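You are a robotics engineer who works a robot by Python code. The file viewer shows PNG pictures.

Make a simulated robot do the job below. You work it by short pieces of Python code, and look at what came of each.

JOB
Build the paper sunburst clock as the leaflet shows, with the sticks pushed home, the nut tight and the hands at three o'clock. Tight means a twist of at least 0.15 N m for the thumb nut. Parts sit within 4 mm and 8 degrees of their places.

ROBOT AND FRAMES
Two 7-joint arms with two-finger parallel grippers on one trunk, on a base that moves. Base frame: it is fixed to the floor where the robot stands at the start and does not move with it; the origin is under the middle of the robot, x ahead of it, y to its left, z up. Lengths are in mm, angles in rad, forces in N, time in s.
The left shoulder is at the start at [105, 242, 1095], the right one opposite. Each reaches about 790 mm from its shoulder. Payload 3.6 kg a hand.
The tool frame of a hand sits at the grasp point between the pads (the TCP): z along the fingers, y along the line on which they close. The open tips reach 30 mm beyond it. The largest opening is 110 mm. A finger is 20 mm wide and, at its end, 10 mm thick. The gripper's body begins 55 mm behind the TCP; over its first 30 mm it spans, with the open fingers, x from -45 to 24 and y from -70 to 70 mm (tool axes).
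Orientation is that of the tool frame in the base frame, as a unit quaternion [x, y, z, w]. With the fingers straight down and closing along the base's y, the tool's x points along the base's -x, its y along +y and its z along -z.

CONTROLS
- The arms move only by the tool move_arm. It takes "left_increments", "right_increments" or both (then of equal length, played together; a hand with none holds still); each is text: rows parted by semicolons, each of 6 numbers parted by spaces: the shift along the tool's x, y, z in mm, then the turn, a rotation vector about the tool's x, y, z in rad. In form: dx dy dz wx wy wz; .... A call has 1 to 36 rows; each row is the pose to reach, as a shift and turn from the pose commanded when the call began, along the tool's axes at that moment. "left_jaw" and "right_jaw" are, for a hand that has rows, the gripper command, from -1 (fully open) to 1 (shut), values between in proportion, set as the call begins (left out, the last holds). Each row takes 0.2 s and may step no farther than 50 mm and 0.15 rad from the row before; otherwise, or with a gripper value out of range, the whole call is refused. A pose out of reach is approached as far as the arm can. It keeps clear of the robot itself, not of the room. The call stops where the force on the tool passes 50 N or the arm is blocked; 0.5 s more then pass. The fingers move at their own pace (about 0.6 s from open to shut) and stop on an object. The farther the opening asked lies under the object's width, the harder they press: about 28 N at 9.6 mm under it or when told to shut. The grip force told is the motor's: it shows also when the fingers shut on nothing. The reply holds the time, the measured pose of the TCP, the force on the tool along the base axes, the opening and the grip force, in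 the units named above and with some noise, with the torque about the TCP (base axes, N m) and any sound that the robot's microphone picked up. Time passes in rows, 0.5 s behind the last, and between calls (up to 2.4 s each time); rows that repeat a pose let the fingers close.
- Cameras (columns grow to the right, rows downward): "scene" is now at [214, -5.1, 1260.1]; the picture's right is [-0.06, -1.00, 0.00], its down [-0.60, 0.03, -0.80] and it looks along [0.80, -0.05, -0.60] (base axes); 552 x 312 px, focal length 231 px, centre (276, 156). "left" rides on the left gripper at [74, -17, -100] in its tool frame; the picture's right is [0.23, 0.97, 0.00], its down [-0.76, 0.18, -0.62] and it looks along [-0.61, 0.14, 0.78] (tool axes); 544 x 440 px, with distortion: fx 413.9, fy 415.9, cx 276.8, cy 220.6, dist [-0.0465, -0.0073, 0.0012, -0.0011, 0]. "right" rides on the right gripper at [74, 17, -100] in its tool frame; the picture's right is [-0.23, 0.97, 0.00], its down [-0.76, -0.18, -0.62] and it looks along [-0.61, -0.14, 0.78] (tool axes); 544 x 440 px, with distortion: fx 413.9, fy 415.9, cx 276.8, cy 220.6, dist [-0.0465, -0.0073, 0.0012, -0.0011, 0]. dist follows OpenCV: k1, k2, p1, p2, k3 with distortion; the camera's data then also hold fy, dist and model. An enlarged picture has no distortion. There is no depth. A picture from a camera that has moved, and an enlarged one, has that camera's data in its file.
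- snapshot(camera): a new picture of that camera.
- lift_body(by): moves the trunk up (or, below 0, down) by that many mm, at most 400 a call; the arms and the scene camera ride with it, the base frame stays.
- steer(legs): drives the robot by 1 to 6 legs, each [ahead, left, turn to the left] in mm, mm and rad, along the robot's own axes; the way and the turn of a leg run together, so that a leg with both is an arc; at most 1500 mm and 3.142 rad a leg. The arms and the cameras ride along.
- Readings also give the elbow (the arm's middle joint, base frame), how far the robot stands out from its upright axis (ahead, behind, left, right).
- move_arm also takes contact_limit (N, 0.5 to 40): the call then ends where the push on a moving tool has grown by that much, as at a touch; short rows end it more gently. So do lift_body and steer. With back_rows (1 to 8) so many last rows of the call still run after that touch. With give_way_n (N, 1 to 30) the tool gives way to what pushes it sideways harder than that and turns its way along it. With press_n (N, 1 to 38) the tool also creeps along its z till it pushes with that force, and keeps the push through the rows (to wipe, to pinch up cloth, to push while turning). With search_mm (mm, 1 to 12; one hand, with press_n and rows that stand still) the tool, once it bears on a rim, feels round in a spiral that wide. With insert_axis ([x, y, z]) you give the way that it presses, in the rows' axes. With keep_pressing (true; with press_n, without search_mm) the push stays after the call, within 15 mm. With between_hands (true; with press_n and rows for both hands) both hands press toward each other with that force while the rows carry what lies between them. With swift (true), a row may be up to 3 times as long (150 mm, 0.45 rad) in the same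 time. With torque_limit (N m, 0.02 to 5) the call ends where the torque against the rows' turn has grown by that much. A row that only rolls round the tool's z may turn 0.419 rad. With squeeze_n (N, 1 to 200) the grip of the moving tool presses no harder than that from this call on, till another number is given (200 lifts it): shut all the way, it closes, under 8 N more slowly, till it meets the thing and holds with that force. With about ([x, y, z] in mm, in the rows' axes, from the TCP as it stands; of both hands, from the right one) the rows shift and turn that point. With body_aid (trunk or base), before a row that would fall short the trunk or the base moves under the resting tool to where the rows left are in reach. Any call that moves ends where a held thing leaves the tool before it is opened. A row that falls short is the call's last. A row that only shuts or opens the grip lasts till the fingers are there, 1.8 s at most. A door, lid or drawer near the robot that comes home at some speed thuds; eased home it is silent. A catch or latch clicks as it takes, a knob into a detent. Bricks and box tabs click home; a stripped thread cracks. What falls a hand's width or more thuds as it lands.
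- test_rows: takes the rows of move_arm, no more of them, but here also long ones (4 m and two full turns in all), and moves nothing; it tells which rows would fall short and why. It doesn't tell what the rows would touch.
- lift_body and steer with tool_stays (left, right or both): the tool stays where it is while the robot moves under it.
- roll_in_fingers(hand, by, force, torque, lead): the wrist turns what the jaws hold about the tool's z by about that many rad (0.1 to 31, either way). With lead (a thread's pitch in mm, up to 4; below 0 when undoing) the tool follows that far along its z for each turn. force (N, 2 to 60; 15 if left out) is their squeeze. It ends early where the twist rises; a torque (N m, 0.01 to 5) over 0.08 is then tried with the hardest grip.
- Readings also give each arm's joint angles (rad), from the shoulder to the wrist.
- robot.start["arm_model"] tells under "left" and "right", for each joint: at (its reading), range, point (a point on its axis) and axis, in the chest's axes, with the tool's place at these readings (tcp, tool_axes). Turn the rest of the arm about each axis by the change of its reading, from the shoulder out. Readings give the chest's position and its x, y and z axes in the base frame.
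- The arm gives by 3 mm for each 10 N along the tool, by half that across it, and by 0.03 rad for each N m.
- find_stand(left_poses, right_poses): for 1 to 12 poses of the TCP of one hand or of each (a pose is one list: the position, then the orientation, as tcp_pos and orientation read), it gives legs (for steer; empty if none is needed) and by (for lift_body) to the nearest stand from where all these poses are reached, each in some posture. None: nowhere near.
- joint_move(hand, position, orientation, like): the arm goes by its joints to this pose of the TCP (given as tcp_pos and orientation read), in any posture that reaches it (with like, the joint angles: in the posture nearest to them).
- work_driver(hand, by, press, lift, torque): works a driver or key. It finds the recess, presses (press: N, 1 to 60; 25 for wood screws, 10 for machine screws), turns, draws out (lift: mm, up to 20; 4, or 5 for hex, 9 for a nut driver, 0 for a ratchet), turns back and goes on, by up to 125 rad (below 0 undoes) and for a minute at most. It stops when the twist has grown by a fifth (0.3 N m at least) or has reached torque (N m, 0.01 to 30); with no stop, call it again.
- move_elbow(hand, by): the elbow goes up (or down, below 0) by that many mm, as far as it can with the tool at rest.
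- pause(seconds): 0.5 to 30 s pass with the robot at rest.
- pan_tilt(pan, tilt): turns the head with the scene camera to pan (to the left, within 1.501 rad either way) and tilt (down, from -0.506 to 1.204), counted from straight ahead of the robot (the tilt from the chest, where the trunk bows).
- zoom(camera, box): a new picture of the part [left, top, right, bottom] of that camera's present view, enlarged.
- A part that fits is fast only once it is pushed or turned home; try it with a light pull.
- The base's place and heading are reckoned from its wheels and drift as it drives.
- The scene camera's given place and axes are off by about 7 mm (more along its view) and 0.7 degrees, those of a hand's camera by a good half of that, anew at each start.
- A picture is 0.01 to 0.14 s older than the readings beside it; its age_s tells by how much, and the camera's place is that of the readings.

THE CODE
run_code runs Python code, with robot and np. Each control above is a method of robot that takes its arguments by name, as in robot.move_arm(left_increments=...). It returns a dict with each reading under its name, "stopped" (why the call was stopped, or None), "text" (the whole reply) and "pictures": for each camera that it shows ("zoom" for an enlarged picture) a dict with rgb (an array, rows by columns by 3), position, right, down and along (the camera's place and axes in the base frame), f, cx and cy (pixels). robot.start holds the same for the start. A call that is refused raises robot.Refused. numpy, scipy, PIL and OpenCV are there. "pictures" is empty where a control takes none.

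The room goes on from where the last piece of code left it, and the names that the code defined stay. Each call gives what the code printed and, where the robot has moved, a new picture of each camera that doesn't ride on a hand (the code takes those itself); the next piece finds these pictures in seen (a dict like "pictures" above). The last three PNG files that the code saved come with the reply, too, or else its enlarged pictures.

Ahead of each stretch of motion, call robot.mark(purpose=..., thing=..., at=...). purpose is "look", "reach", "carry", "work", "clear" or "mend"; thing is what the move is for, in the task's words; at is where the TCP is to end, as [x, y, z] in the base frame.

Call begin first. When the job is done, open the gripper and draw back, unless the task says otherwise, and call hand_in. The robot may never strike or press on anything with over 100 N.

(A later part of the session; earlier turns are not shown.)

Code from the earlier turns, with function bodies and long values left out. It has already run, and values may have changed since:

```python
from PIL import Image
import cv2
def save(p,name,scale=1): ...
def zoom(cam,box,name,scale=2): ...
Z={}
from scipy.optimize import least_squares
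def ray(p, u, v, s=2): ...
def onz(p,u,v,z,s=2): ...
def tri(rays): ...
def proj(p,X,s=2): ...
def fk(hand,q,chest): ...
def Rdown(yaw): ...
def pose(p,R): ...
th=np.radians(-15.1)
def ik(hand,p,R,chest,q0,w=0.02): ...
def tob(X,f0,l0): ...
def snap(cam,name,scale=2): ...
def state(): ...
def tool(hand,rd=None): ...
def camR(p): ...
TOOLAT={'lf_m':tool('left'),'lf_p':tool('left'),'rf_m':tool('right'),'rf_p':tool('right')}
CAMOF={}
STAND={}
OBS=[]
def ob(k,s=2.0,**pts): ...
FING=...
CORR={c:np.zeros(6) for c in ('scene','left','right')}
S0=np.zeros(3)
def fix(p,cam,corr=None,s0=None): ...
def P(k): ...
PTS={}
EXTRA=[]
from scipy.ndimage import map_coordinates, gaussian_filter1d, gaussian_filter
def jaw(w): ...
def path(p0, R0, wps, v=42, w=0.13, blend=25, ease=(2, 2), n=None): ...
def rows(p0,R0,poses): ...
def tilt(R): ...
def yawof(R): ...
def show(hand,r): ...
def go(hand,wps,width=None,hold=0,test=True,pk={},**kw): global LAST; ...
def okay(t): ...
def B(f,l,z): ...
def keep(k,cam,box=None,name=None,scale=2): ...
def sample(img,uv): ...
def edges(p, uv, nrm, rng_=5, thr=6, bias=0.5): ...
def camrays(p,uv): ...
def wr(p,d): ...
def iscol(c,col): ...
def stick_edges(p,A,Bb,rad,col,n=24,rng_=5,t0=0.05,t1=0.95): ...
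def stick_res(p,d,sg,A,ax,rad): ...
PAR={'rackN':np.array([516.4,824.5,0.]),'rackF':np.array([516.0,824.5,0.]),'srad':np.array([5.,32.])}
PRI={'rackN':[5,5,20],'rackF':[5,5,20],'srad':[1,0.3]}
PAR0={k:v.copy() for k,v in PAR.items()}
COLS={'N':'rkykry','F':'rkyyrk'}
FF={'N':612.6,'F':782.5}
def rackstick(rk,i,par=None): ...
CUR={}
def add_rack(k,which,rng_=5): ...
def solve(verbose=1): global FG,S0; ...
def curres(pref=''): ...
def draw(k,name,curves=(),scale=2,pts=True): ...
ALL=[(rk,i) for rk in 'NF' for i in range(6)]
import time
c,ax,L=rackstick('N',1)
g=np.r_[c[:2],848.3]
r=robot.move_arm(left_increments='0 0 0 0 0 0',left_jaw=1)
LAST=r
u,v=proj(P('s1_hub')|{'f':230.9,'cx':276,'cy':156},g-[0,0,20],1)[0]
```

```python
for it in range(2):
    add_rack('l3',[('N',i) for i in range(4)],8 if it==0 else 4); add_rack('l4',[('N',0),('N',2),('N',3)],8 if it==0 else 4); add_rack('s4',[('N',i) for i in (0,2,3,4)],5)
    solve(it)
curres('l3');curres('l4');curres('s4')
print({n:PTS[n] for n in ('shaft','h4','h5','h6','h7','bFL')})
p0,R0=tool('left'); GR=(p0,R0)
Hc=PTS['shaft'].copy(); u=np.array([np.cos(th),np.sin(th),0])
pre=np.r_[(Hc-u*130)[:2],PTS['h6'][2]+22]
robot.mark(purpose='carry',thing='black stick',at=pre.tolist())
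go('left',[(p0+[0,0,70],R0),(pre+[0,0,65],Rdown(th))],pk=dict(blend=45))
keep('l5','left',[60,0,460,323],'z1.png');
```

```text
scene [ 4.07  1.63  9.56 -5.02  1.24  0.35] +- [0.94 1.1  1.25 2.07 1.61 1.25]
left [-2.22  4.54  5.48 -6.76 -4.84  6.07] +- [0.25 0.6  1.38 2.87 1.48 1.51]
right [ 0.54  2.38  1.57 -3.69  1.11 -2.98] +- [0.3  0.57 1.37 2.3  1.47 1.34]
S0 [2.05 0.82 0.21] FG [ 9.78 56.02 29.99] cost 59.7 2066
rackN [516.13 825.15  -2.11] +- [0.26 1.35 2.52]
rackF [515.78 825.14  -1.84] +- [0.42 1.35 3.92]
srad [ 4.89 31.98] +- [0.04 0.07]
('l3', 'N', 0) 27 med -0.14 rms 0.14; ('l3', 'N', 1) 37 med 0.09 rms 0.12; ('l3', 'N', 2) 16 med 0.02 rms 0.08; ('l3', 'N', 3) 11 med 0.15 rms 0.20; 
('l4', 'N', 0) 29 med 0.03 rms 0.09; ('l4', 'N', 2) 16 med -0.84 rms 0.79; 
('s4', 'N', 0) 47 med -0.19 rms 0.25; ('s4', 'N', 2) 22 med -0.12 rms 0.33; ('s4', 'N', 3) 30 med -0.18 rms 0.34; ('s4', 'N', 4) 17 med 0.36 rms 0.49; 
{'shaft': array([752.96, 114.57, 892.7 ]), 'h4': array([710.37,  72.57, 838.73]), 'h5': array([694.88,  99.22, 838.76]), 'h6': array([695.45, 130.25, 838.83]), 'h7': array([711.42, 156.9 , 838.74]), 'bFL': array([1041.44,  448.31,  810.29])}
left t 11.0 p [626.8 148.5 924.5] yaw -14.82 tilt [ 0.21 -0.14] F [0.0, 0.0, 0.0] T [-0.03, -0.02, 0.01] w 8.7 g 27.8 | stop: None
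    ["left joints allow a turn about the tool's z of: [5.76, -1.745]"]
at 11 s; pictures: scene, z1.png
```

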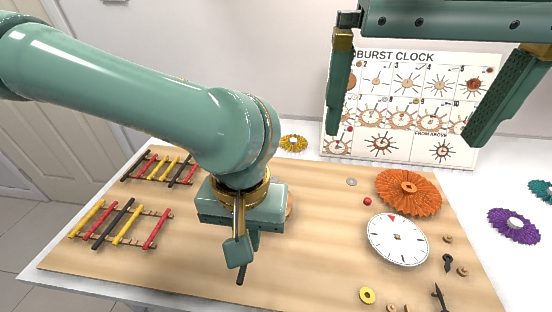

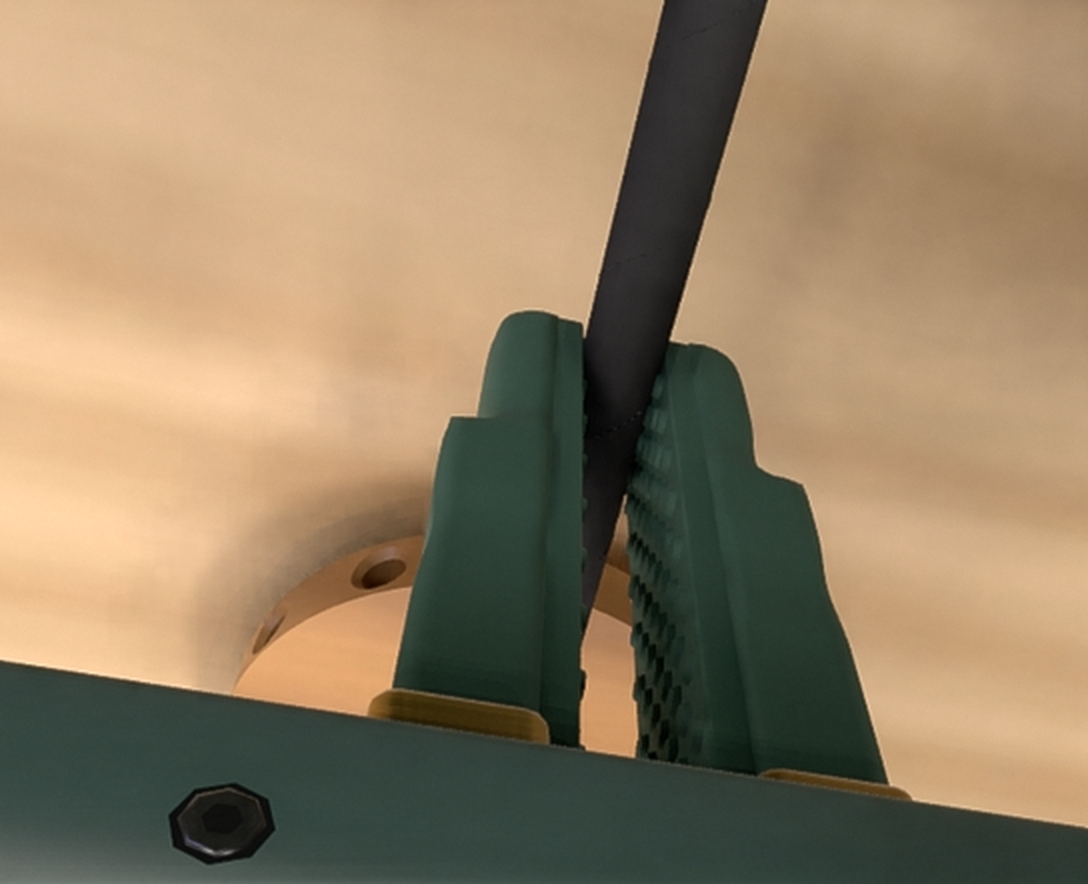

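```python
CUR.pop(('l4','N',2),None)
def addpar(n,v,s): PAR[n]=np.array(v,float); PAR0[n]=PAR[n].copy(); PRI[n]=s
addpar('hub',[753,114.6,848.6,0,60],[5,5,5,50,2])   # x,y,ztop,yaw(mrad from th),R
addpar('hole',[10,5.2,2,20],[2,1,1,3])  # depth under top, radius, chamfer depth, thickness
def hubc(par,t,dz=0):
    x,y,z,a,R=par['hub']; T=np.c_[-np.sin(t),np.cos(t),0*t]
    return np.array([x,y,z+dz])+R*np.c_[np.cos(t),np.sin(t),0*t],T
def hdir(n,par=None):
    a=th+(par or PAR)['hub'][3]/1000-n*np.pi/6; return np.array([np.cos(a),np.sin(a),0])
def holec(par,n,t):
    x,y,z,a,R=par['hub']; dz,r,ch,_=par['hole']; u=hdir(n,par); w=np.array([-u[1],u[0],0]); e=np.array([0,0,1.])
    return np.array([x,y,z-dz])+u*(R-ch)+r*(np.cos(t)[:,None]*w+np.sin(t)[:,None]*e), -np.sin(t)[:,None]*w+np.cos(t)[:,None]*e
def curve_edges(p,X,T,rng_,thr=6,flt=None):
    uv=proj(p,X,1); t=proj(p,X+0.1*T,1)-uv; t/=np.linalg.norm(t,axis=1,keepdims=True); d=np.c_[t[:,1],-t[:,0]]
    e,ok,ci,co=edges(p,uv,d,rng_,thr); ok&=~iscol(ci,'g')&~iscol(co,'g')
    if flt: ok&=flt(ci,co)
    return e,ok
def line_res(p,d,X,T):
    o,D=wr(p,d); nn=np.cross(T,D); nn/=np.linalg.norm(nn,axis=1,keepdims=True); return np.sum(nn*(o-X),1)
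def add_curve(k,key,fun,t,rng_=4,thr=6,flt=None,wt=1,mn=6):
    p=P(k); X,T=fun(PAR,t); e,ok=curve_edges(p,X,T,rng_,thr,flt); CUR.pop((k,)+key,None)
    if ok.sum()<mn: return 0
    e=e[ok]; t=t[ok]; d=camrays(p,e); sig=(0.0008*np.linalg.norm(X.mean(0)-p['position'])+0.03)*np.sqrt(len(e)/3)/wt
    CUR[(k,)+key]=(k,(lambda pc,par:line_res(pc,d,*fun(par,t))),sig,e); return len(e)
nok=lambda a,b:~iscol(a,'k')&~iscol(b,'k')
def add_hub(k,rng_=4,holes=True,flt=nok,bottom=True):
    p=P(k); v=p['position'][:2]-PAR['hub'][:2]; a=np.arctan2(v[1],v[0]); half=np.arccos(min(1,60/np.linalg.norm(v)))
    n=add_curve(k,('rim',),hubc,np.linspace(0,2*np.pi,120,endpoint=False),rng_,flt=flt,wt=1.5)
    if half>0.9 and bottom: n+=add_curve(k,('bot',),lambda par,t:hubc(par,t,-par['hole'][3]),a+np.linspace(-half+0.5,half-0.5,30),rng_,flt=flt,wt=0.5)
    if holes:
        for h in range(12):
            u=hdir(h); d=p['position']-(np.r_[PAR['hub'][:2],PAR['hub'][2]-10]+60*u); d/=np.linalg.norm(d)
            if d@u>0.33: n+=add_curve(k,('h',h),lambda par,t,h=h:holec(par,h,t),np.linspace(0,2*np.pi,28,endpoint=False),3,mn=16,wt=0.7)
    return n
OBS[:]=[o for o in OBS if not (o[1][0]=='h' and o[1][1].isdigit())]
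EXTRA[1]=lambda p,pc:np.array([p[n][2]-p['kF1'][2] for n in ('kF5','rF0','yF2','yF3','rF4')])/0.3
EXTRA.append(lambda p,pc:(p['shaft'][:2]-p['hub'][:2])/0.2)
for it in range(3):
    print([add_hub(k,5 if it==0 else 3) for k in ('s_hub','r_hub','s1_hub','r1_hub','l5')]); solve(it==2)
for k in ('s_hub','r_hub','s1_hub','r1_hub','l5'): curres(k)
draw('s1_hub','z1.png'); draw('l5','z2.png'); draw('s_hub','z3.png')
```

```text
[262, 136, 233, 172, 57]
[261, 137, 234, 174, 59]
[262, 137, 234, 174, 59]
scene [ 5.21  1.61  9.62 -4.73  0.12  0.97] +- [0.72 0.96 1.19 1.89 1.47 1.19]
left [-2.28  4.16  5.77 -8.9  -4.3   5.44] +- [0.24 0.57 1.25 2.7  1.44 1.46]
right [ 0.62  2.35  1.75 -3.65  0.48 -3.16] +- [0.28 0.54 1.26 2.05 1.33 1.28]
S0 [ 2.59  1.38 -0.14] FG [ 9.77 55.92 30.  ] cost 52.7 2898
rackN [516.27 824.82  -1.17] +- [0.24 1.2  2.44]
rackF [516.11 824.81  -0.93] +- [0.38 1.2  3.89]
srad [ 4.91 32.01] +- [0.04 0.07]
hub [751.98 113.93 848.79  -3.67  59.8 ] +- [1.3  0.35 1.71 4.68 0.23]
hole [ 8.82  4.91  1.75 17.8 ] +- [0.53 0.17 0.33 0.46]
('s_hub', 'rim') 120 med 0.02 rms 0.25; ('s_hub', 'bot') 30 med 0.07 rms 0.10; ('s_hub', 'h', 4) 28 med -0.13 rms 0.28; ('s_hub', 'h', 5) 28 med -0.19 rms 0.43; ('s_hub', 'h', 6) 28 med -0.04 rms 0.20; ('s_hub', 'h', 7) 28 med 0.48 rms 0.64; 
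('r_hub', 'rim') 35 med -0.11 rms 0.11; ('r_hub', 'bot') 21 med -0.20 rms 0.20; ('r_hub', 'h', 3) 25 med 0.02 rms 0.34; ('r_hub', 'h', 4) 28 med -0.15 rms 0.17; ('r_hub', 'h', 5) 28 med -0.10 rms 0.20; 
('s1_hub', 'rim') 120 med 0.00 rms 0.17; ('s1_hub', 'bot') 30 med -0.09 rms 0.20; ('s1_hub', 'h', 5) 28 med 0.03 rms 0.30; ('s1_hub', 'h', 6) 28 med -0.03 rms 0.25; ('s1_hub', 'h', 7) 28 med 0.05 rms 0.33; 
('r1_hub', 'rim') 96 med 0.10 rms 0.13; ('r1_hub', 'bot') 22 med 0.14 rms 0.21; ('r1_hub', 'h', 4) 28 med 0.21 rms 0.29; ('r1_hub', 'h', 5) 28 med 0.10 rms 0.25; 
('l5', 'rim') 20 med -0.01 rms 0.15; ('l5', 'bot') 11 med 0.05 rms 0.09; ('l5', 'h', 5) 28 med 0.07 rms 0.22;
at 11 s; pictures: z1.png, z2.png, z3.png
```

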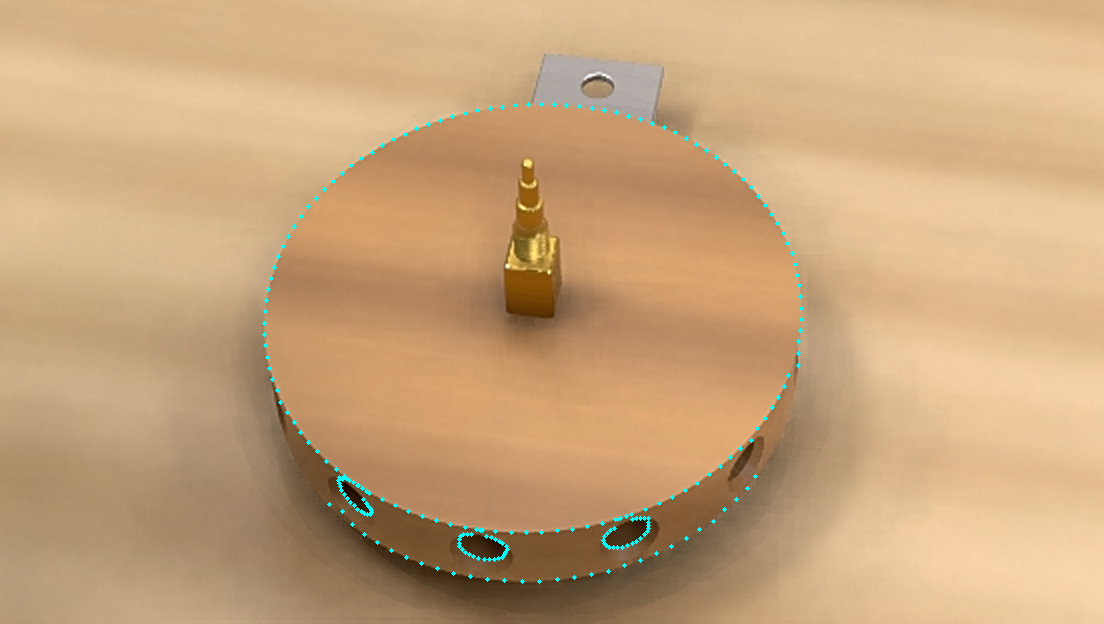

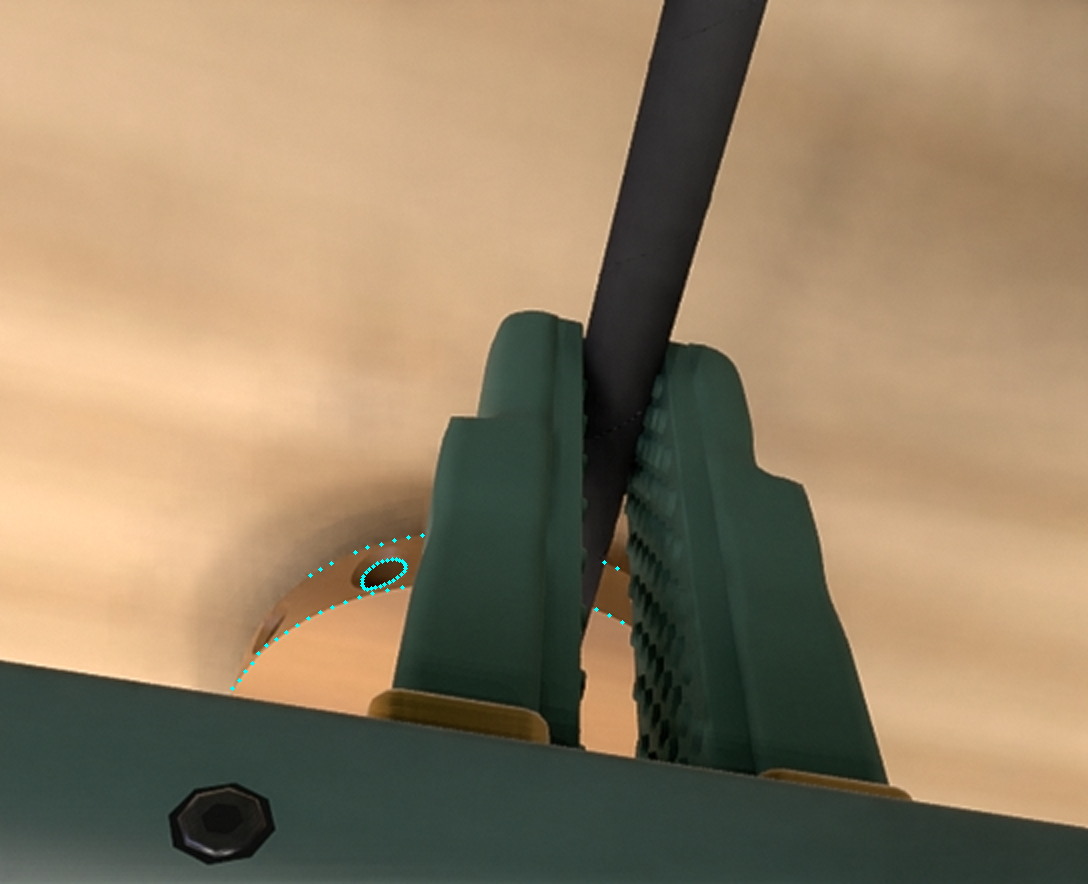

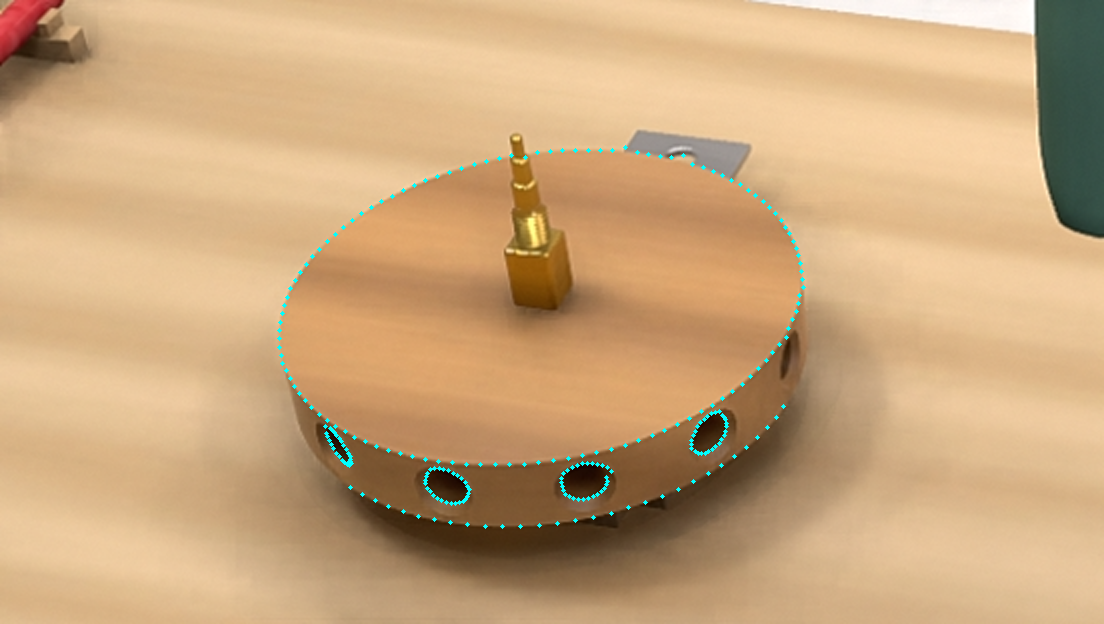

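```python
PAR0['hole']=np.array([9,5.0,2,18.]); PRI['hole']=[0.1,0.5,0.5,0.2]; PAR0['hub'][4]=60; PRI['hub'][4]=0.1; PAR0['srad']=np.array([5,32.]); PRI['srad']=[1,0.02]
solve()
def hole(n): return np.r_[PAR['hub'][:2],PAR['hub'][2]-PAR['hole'][0]]+PAR['hub'][4]*hdir(n)
sc=GR[1].T@(rackstick('N',1)[0]-GR[0]); print('stick in tool',sc)
n=6; u=hdir(n); Rw=Rdown(np.arctan2(-u[1],-u[0]))
pre=hole(n)+u*(60+6)-Rw@np.array([sc[0],0,sc[2]])
robot.mark(purpose='carry',thing='black stick',at=pre.tolist())
go('left',[(pre,Rw)],pk=dict(v=30)); print(pre)
keep('l6','left',[130,130,390,340],'z1.png')
keep('r6','right',[365,0,544,145],'z2.png');
```

```text
scene [ 5.07  1.8   9.52 -4.15  0.43  0.74] +- [0.69 0.92 1.18 1.69 1.38 1.16]
left [-2.28  4.11  5.88 -9.13 -4.19  5.18] +- [0.24 0.55 1.23 2.43 1.44 1.42]
right [ 0.67  2.22  1.79 -4.62  0.18 -3.26] +- [0.26 0.51 1.26 1.52 1.21 1.28]
S0 [ 2.09  1.19 -0.21] FG [ 9.76 55.89 29.98] cost 52.8 2898
rackN [516.26 824.78  -0.86] +- [0.2  1.18 2.41]
rackF [516.15 824.76  -0.67] +- [0.35 1.18 3.85]
srad [ 4.91 32.  ] +- [0.04 0.02]
hub [752.65 113.87 848.14  -3.05  59.97] +- [0.89 0.33 1.45 4.61 0.09]
hole [ 8.99  4.93  1.85 17.97] +- [0.1  0.16 0.2  0.19]
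stick in tool [-0.02  0.06 23.12]
left t 12.5 p [631.8 145.4 863.1] yaw -15.29 tilt [-0.11  0.02] F [-0.4, 0.4, -0.6] T [0.0, 0.03, 0.02] w 8.7 g 27.9 | stop: None
    ["left joints allow a turn about the tool's z of: [5.76, -1.571]"]
[631.11 147.06 862.27]
at 12 s; pictures: scene, z1.png, z2.png
```

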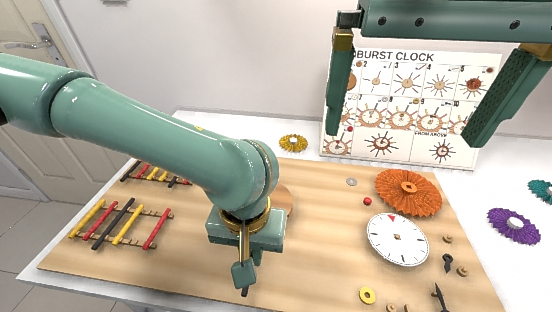

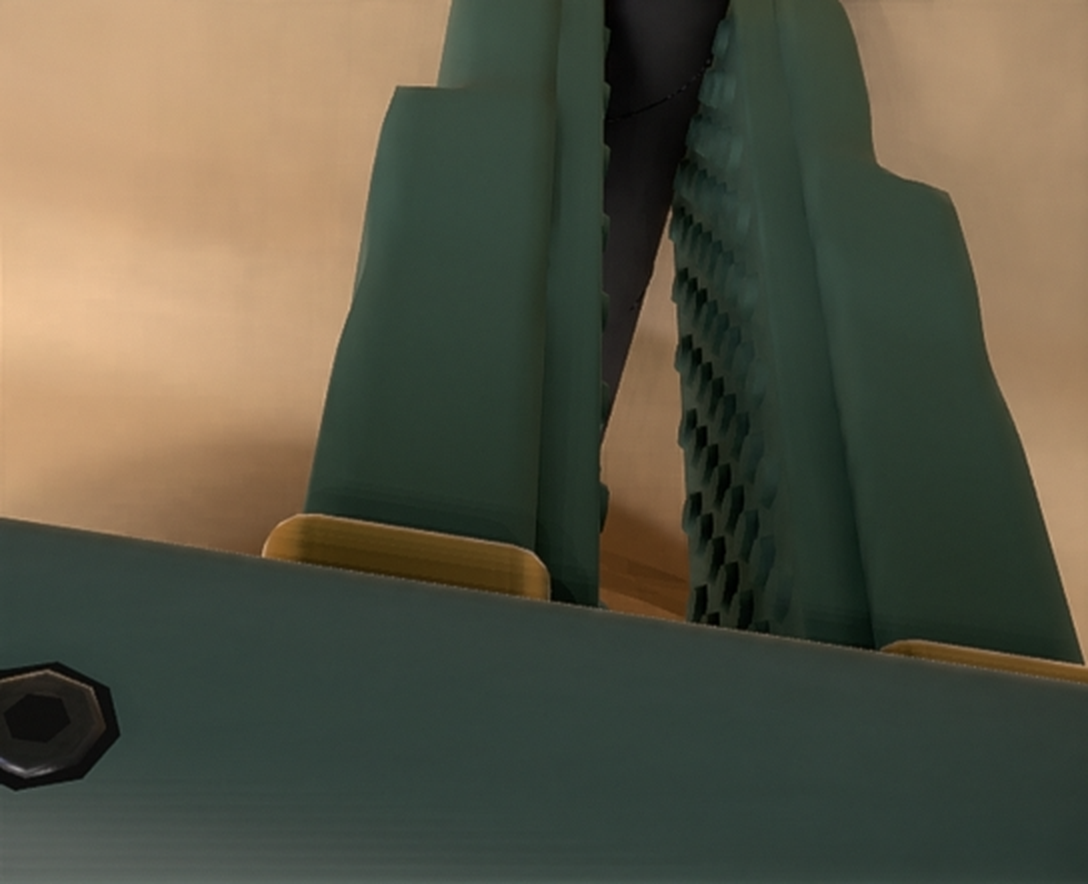

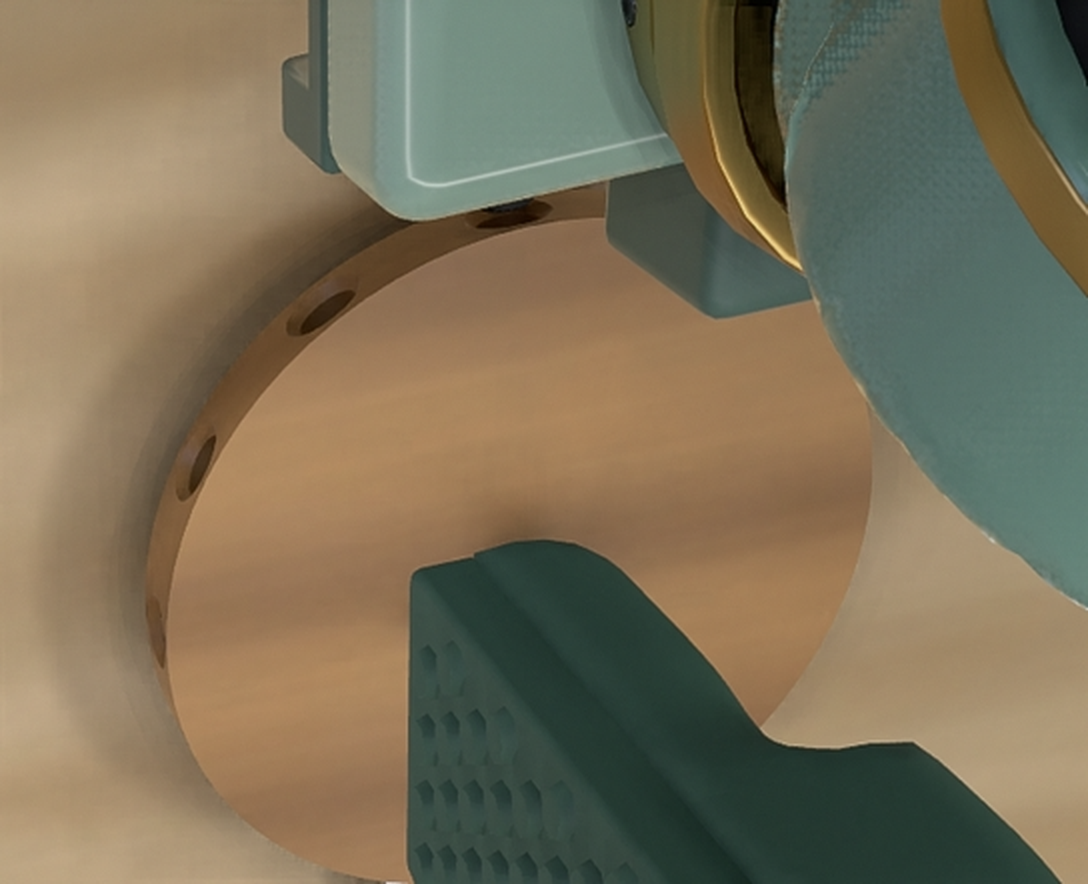

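```python
def circ(c,n,r,m=40):
    n=np.array(n,float)/np.linalg.norm(n); a=np.cross(n,[0,0,1.]) if abs(n[2])<0.9 else np.cross(n,[1.,0,0]); a/=np.linalg.norm(a); b=np.cross(n,a); t=np.linspace(0,2*np.pi,m)
    return c+r*(np.cos(t)[:,None]*a+np.sin(t)[:,None]*b)
def box(cam,X,half,k=None):
    p=fix(robot.snapshot(camera=cam)['pictures'][cam],cam); u,v=proj(p,X,1)[0]; h,w=p['rgb'].shape[:2]; hv=half*h/w
    u=np.clip(u,half,w-half); v=np.clip(v,hv,h-hv)
    return [float(u-half),float(v-hv),float(u+half),float(v+hv)]
p,R=tool('left'); tip=p+R@np.array([sc[0]-60,0,sc[2]]); print('tip-hole',R.T@(tip-hole(6)))
keep('r7','right',box('right',hole(6),45))
draw('r7','z1.png',[circ(tip,R[:,0],4),circ(tip+R[:,0],R[:,0],5),holec(PAR,6,np.linspace(0,6.3,40))[0]],scale=2); save(Z['r7'],'z2.png',2)
```

```text
tip-hole [ 4.89 -1.48 -0.85]
at 12 s; pictures: z1.png, z2.png
```

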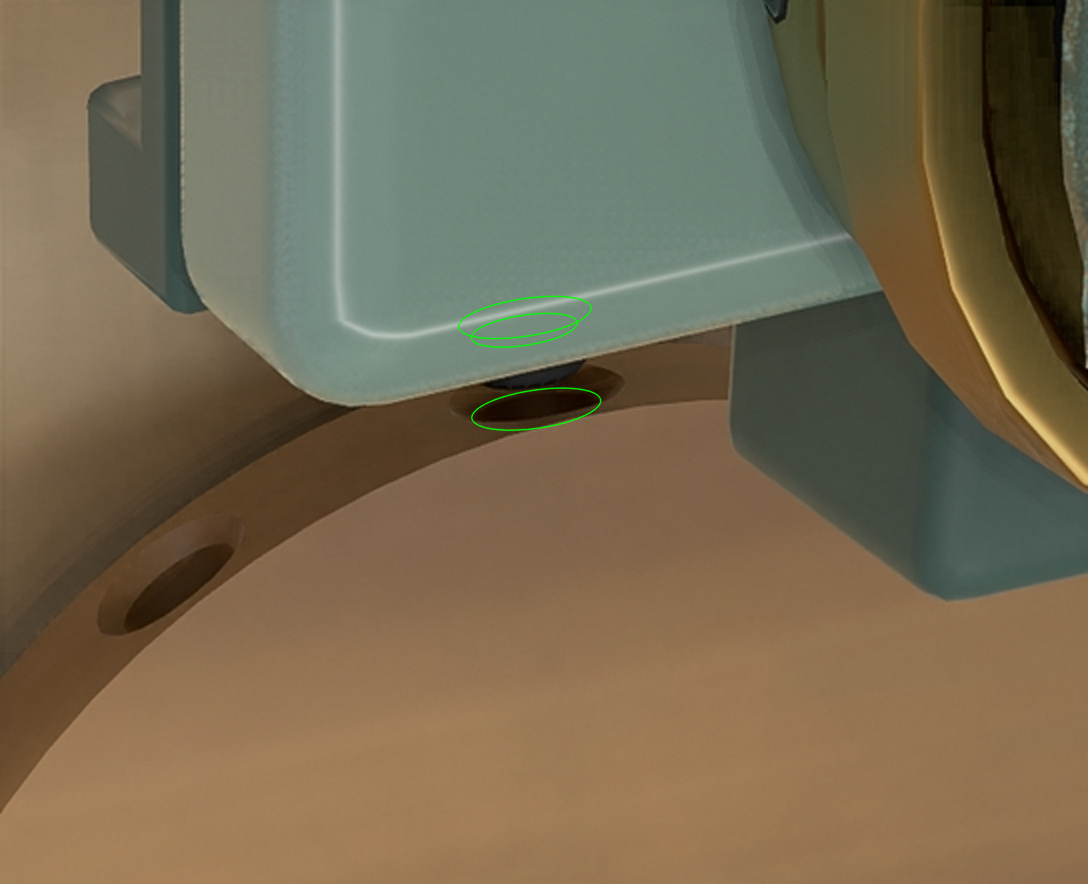

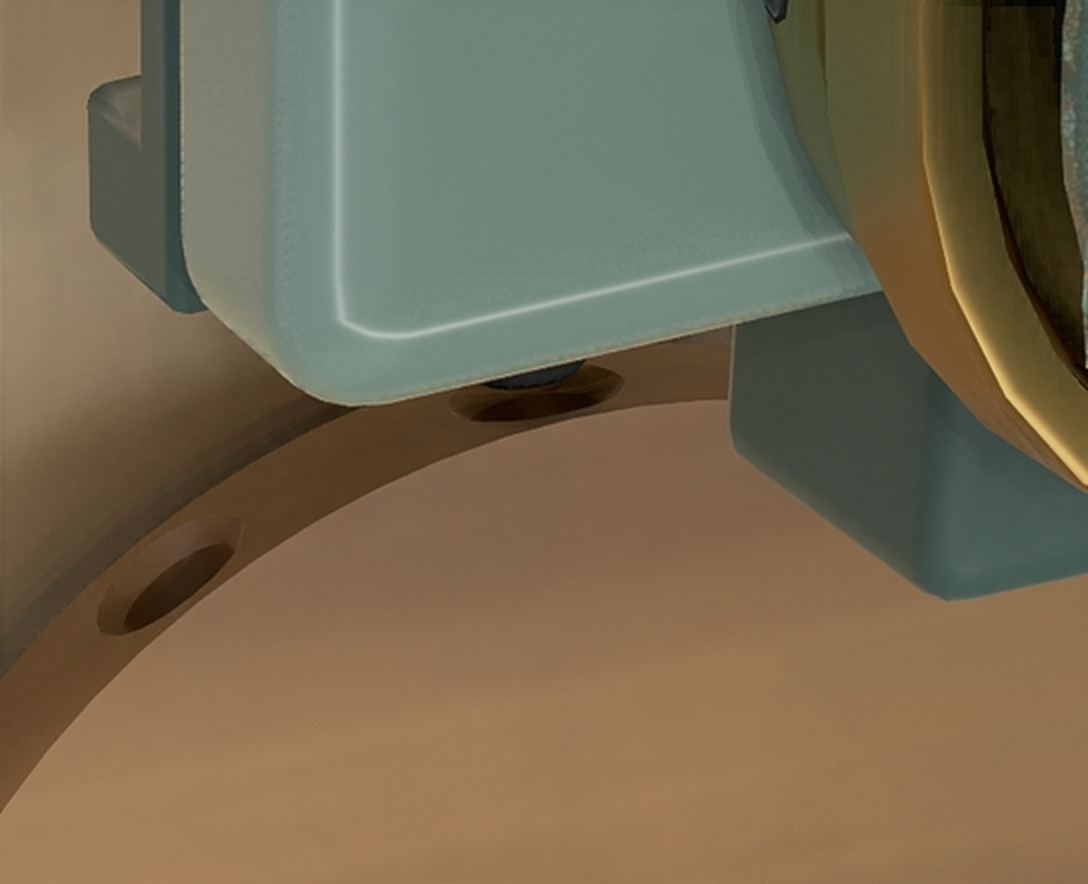

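```python
def stickc(c,ax,L): return [circ(c+s*ax*(L/2-d),ax,r) for s in (1,-1) for d,r in ((0,4),(1,5))]
cs=[x for rk,i in ALL for x in stickc(*rackstick(rk,i))]
draw('l2z','z1.png',cs,pts=False)
draw('l1_near','z2.png',cs,pts=False)
keep('s7','scene',box('scene',p+R@np.array([45,0,23]),46))
draw('s7','z3.png',stickc(p+R@np.array([0,0,sc[2]]),R[:,0],120),pts=False)
```

```text
at 12 s; pictures: z1.png, z2.png, z3.png
```

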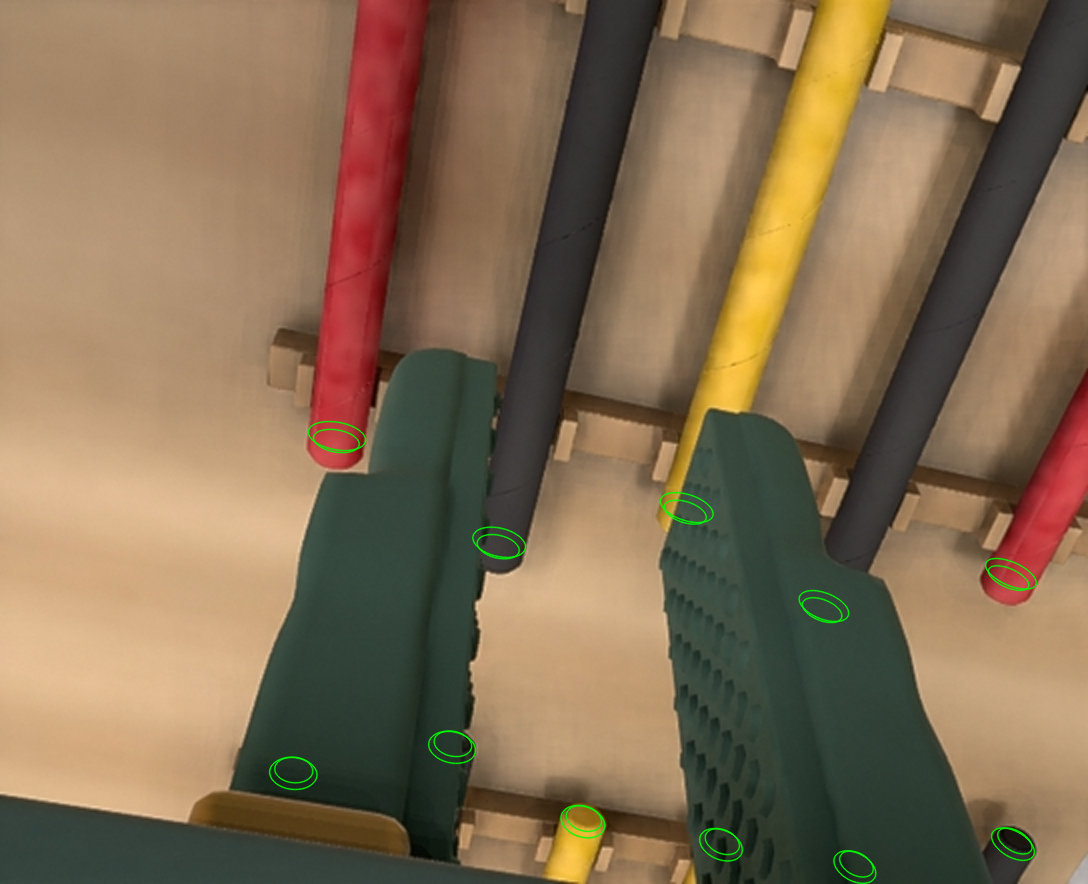

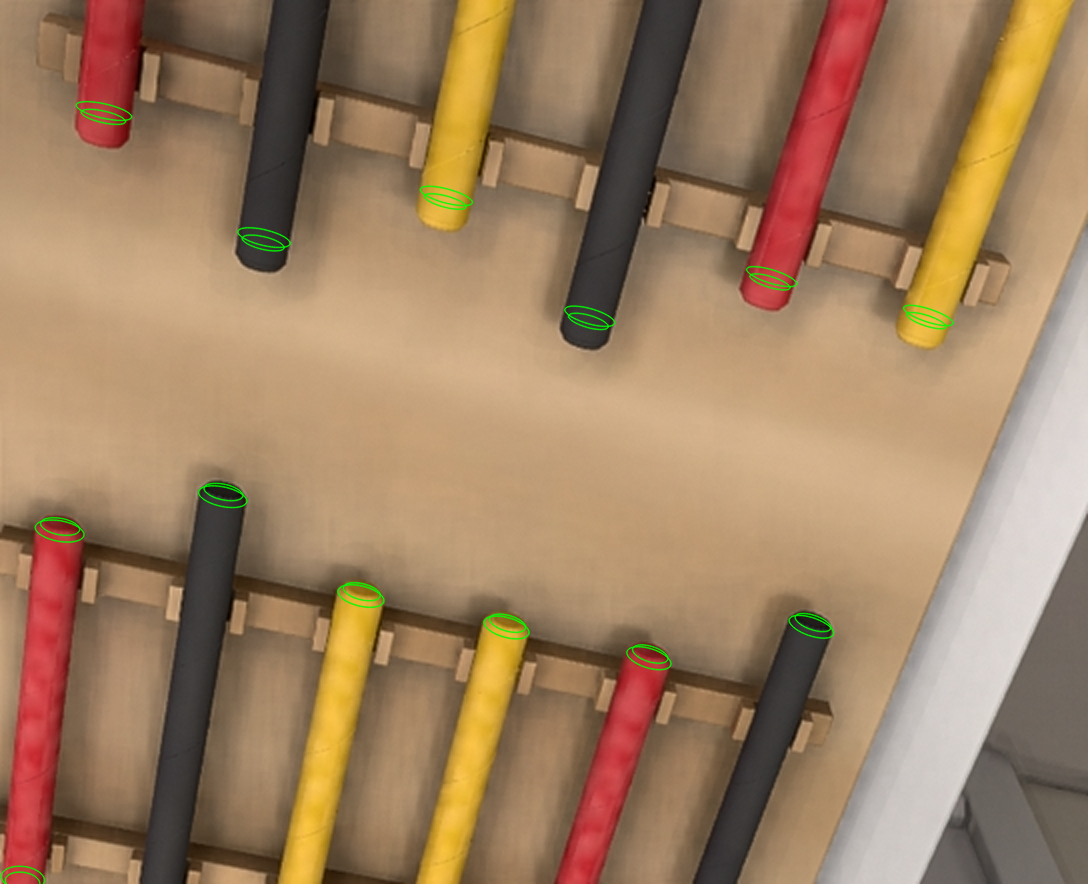

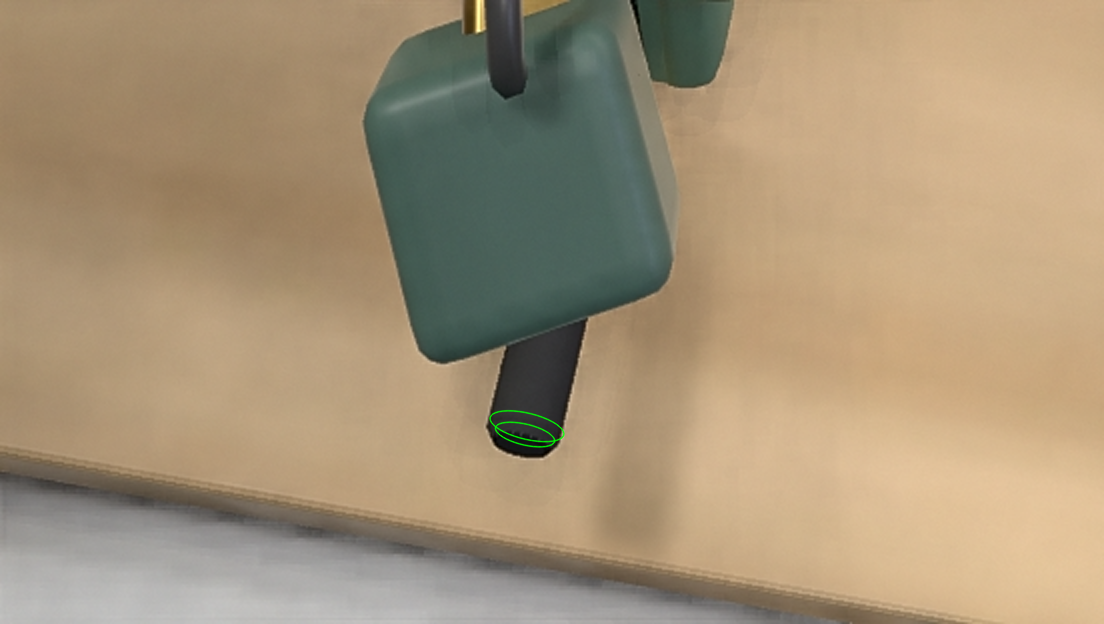

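```python
addpar('sf',[614.2,783.8,125,95,4.0],[5,5,3,3,0.3])
def rackstick(rk,i,par=None):
    par=par or PAR; l,z,a=par['rack'+rk]; a=th+a/1000; ax=np.array([np.cos(a),np.sin(a),0]); lat=np.array([-ax[1],ax[0],0])
    return B(par['sf']['NF'.index(rk)],l+80,z)+lat*(i-2.5)*par['srad'][1],ax,(par['sf'][2] if COLS[rk][i]=='k' else par['sf'][3])
def endc(c,ax,L,s,t,r):
    w=np.cross([0,0,1.],ax); w/=np.linalg.norm(w); e=np.cross(ax,w)
    return c+s*ax*L/2+r*(np.cos(t)[:,None]*w+np.sin(t)[:,None]*e), -np.sin(t)[:,None]*w+np.cos(t)[:,None]*e
def add_end(k,key,fun,s,col,rng_=4):
    p=P(k); c,ax,L=fun(PAR); E=c+s*ax*L/2; v=E-p['position']; v/=np.linalg.norm(v)
    if v@p['along']<0.3: return 0
    t=np.linspace(0,2*np.pi,72,endpoint=False); X,T=endc(c,ax,L,s,t,4.)
    out=s*ax-v*(v@(s*ax)); out/=np.linalg.norm(out); sc_=(X-E)@out; t=t[sc_>0.75*sc_.max()]
    return add_curve(k,key,lambda par,t:endc(*fun(par),s,t,par['sf'][4]),t,rng_,flt=lambda a,b:iscol(a,col)^iscol(b,col),wt=0.5,mn=10)
OBS[:]=[o for o in OBS if o[1][1]!='F' or o[1][0]=='b']
EXTRA[1]=lambda p,pc:0.; EXTRA[2]=lambda p,pc:(p['rackN'][1]-p['rackF'][1])/0.1
HELD=(p.copy(),R.copy())
def heldstick(par):
    c,ax,L=rackstick('N',1,par); cc=GR[1].T@(c-GR[0]); cc[1]=0
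    return HELD[0]+HELD[1]@cc,-HELD[1][:,0],L
for it in range(2):
    for k in ('l1_far','l1_near','s1_racks','l2z','l2','l4','s4'):
        print(k,sum(add_end(k,('e',rk,i,s),lambda par,rk=rk,i=i:rackstick(rk,i,par),s,COLS[rk][i]) for rk,i in ALL for s in (1,-1) if not((rk,i)==('N',1) and k[1]=='4')),end=' ')
    print(add_end('s7',('held',),heldstick,-1,'k',6),add_curve('r7',('held',),lambda par,t:endc(*heldstick(par),1,t,par['sf'][4]),np.linspace(0.8,2.3,12),8),add_hub('r7',6,holes=False,flt=lambda a,b:(a[:,0]>a[:,1]+12)&(b[:,0]>b[:,1]+12)),add_hub('l6',6,holes=False))
    solve(it)
curres('r7');curres('s7');curres('l6')
draw('r7','z1.png',stickc(*heldstick(PAR))); draw('s1_racks','z2.png')
```

```text
l1_far 192 l1_near 192 s1_racks 333 l2z 63 l2 95 l4 0 s4 28 17 12 30 0
l1_far 192 l1_near 192 s1_racks 371 l2z 63 l2 95 l4 12 s4 34 17 12 30 0
scene [ 5.17  1.72  9.87 -4.79  0.82  1.41] +- [0.67 0.88 1.15 1.51 1.17 0.86]
left [-2.33  4.54  6.47 -5.79 -3.83  5.79] +- [0.21 0.47 1.18 1.03 1.15 1.23]
right [ 0.81  2.15  2.39 -4.65 -0.72 -3.  ] +- [0.25 0.5  1.21 1.26 1.05 1.02]
S0 [ 1.58  0.98 -0.12] FG [ 9.72 55.66 29.91] cost 57.7 3892
rackN [516.33 824.35  -1.83] +- [0.19 1.14 1.88]
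rackF [516.11 824.33  -1.07] +- [0.32 1.15 2.29]
srad [ 4.91 32.  ] +- [0.04 0.02]
hub [753.54 113.6  846.61  -4.63  60.02] +- [0.8  0.28 1.37 4.4  0.09]
hole [ 9.    4.94  1.8  17.99] +- [0.1  0.16 0.19 0.18]
sf [613.45 783.53 124.65  94.98   3.75] +- [0.58 0.65 0.41 0.31 0.25]
('r7', 'held') 12 med -0.53 rms 0.51; ('r7', 'rim') 21 med 0.19 rms 0.19; ('r7', 'bot') 9 med 0.17 rms 0.19; 
('s7', 'held') 17 med -0.16 rms 0.17;
at 12 s; pictures: z1.png, z2.png
```

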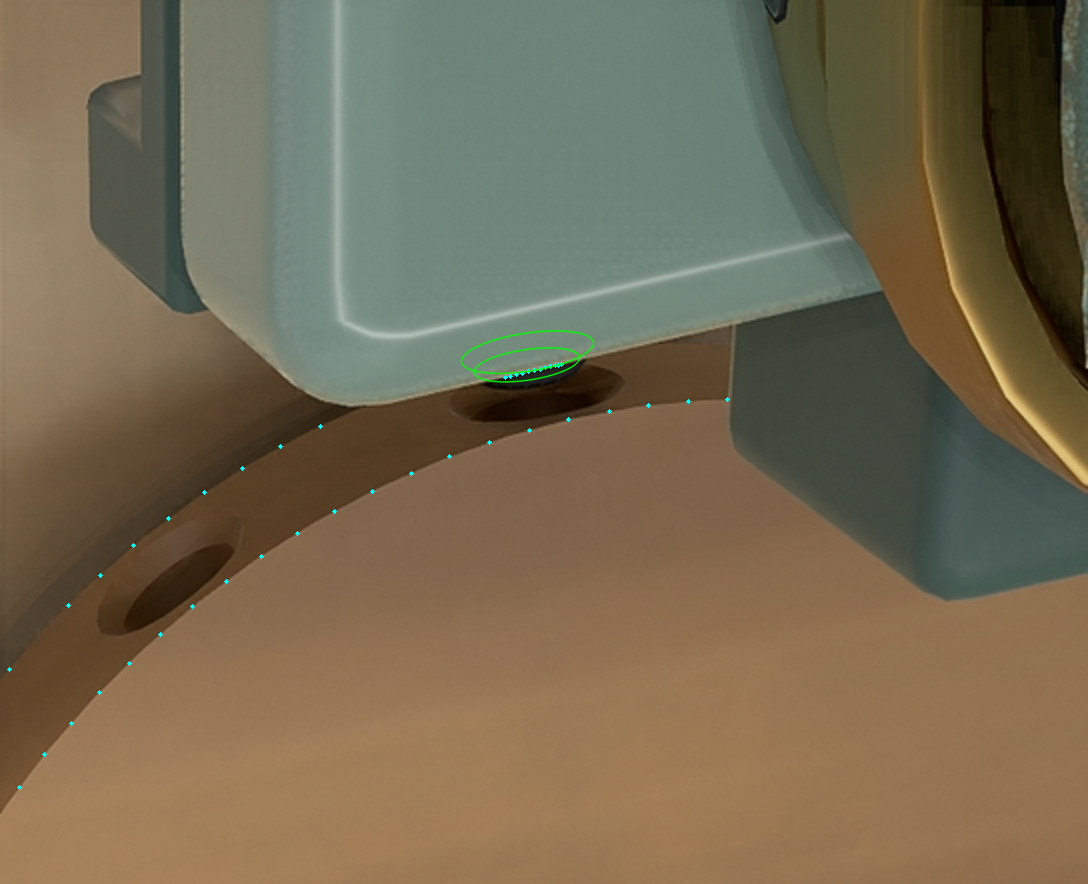

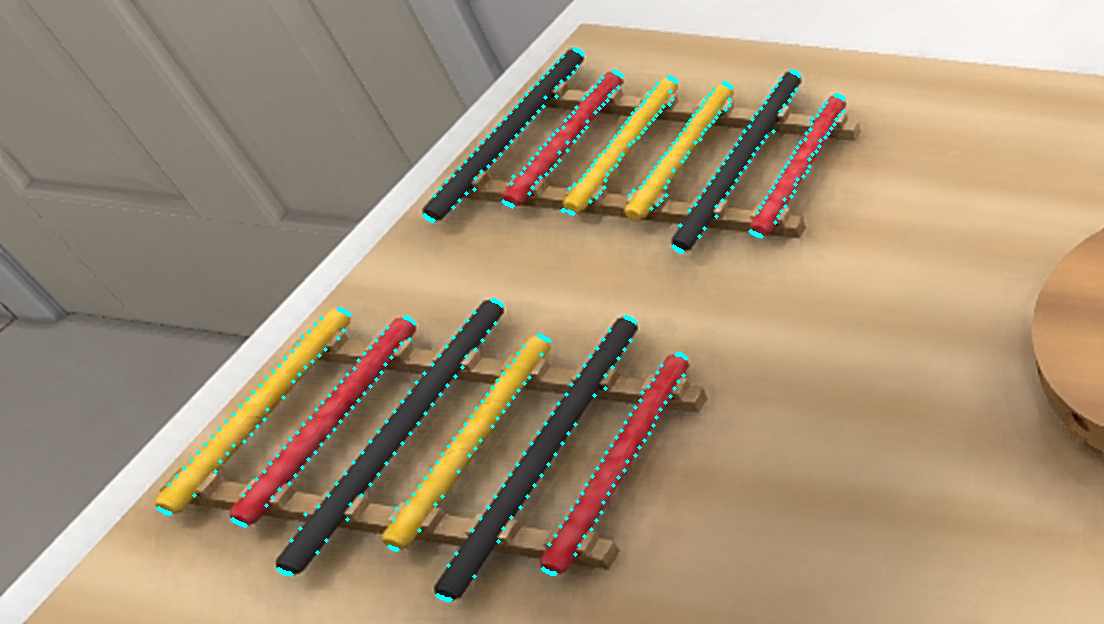

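```python
def manual(k,key,fun,uv2,sig=0.3,tt=np.linspace(0,2*np.pi,721),scale=2):
    p=P(k); e=(np.array(uv2,float)+0.5)/scale-0.5; X,T=fun(PAR,tt); uv=proj(p,X,1)
    t=tt[np.argmin(np.linalg.norm(uv[None]-e[:,None],axis=2),1)]; d=camrays(p,e)
    CUR[(k,)+key]=(k,(lambda pc,par:line_res(pc,d,*fun(par,t))),sig*np.sqrt(len(e)),e)
manual('r7',('held',),lambda par,t:endc(*heldstick(par),1,t,par['sf'][4]),[(505,388),(530,387),(555,381)],tt=np.linspace(0.5,2.6,100))
solve()
c,ax,L=rackstick('N',1); sc=GR[1].T@(c-GR[0]); print(sc,L,hole(6))
n=6; u=hdir(n); Rw=Rdown(np.arctan2(-u[1],-u[0])); L=125
def tcpfor(n,gap,Rw,sc,L): return hole(n)+hdir(n)*(L/2+gap)-Rw@np.array([sc[0],0,sc[2]])
p,R=tool('left'); print('now',R.T@(p-tcpfor(n,0,Rw,sc,L)))
```

```text
scene [ 5.19  1.47  9.66 -5.19  0.93  1.78] +- [0.67 0.87 1.15 1.51 1.16 0.86]
left [-2.3   4.56  6.19 -6.08 -4.19  6.17] +- [0.21 0.47 1.18 1.03 1.16 1.23]
right [ 0.8   2.34  2.01 -3.68 -0.79 -2.98] +- [0.25 0.49 1.2  1.23 1.05 1.02]
S0 [2.05 1.2  0.02] FG [ 9.74 55.79 29.92] cost 55.9 3883
rackN [516.3  824.59  -1.96] +- [0.19 1.14 1.88]
rackF [516.   824.57  -1.61] +- [0.32 1.14 2.28]
srad [ 4.91 32.  ] +- [0.04 0.02]
hub [752.89 113.66 847.48  -5.06  59.98] +- [0.78 0.27 1.35 4.39 0.09]
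hole [ 9.    4.93  1.82 17.98] +- [0.1  0.16 0.19 0.18]
sf [613.44 783.54 124.94  95.11   3.64] +- [0.58 0.65 0.4  0.31 0.26]
[-0.8   0.1  23.31] 124.94419719493618 [695.05 129.58 838.48]
now [ 1.88 -1.53 -1.3 ]
at 12 s; pictures: none, as the robot has not moved
```

```python
def line(hand,poses,width=None,**kw):
    global LAST
    p0,R0=tool(hand); a={hand+'_increments':rows(p0,R0,poses)}
    if width is not None: a[hand+'_jaw']=jaw(width)
    r=robot.move_arm(**a,**kw); LAST=r; show(hand,r); return r
def rel(n,Rw,sc,L):
    p,R=tool('left'); c=p+R@np.array([sc[0],0,sc[2]]); u=hdir(n); ax=R[:,0]*np.sign(R[:,0]@u); tip=c-ax*L/2; d=tip-hole(n); w=np.array([-u[1],u[0],0])
    F=np.array(LAST['left_force']); print('   tip: depth %.1f side %.1f up %.1f | F along %.1f side %.1f up %.1f'%(-d@u,d@w,d[2],F@u,F@w,F[2])); return -d@u
robot.mark(purpose='work',thing='black stick',at=tcpfor(n,-20,Rw,sc,L).tolist())
line('left',[(tcpfor(n,g,Rw,sc,L),Rw) for g in (1.5,0,-2,-4,-6,-8,-10,-12,-14,-16,-18,-20,-22)],contact_limit=5)
rel(n,Rw,sc,L)
keep('r8','right',[365,0,544,145],'z2.png')
a=Z['r6']['rgb'].astype(float); b=Z['r8']['rgb'].astype(float); Image.fromarray(np.clip(128+(b-a)*3,0,255).astype(np.uint8)).save('z1.png')
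```

```text
left t 16.2 p [656.3 142.  862. ] yaw -15.87 tilt [-0.08  0.24] F [0.4, -1.0, -1.1] T [0.02, 0.0, 0.0] w 8.6 g 28.1 | stop: None
    ["left joints allow a turn about the tool's z of: [5.585, -1.571]"]
   tip: depth 22.6 side -1.1 up -0.0 | F along -0.7 side 0.9 up -1.1
at 16 s; pictures: scene, z2.png, z1.png
```

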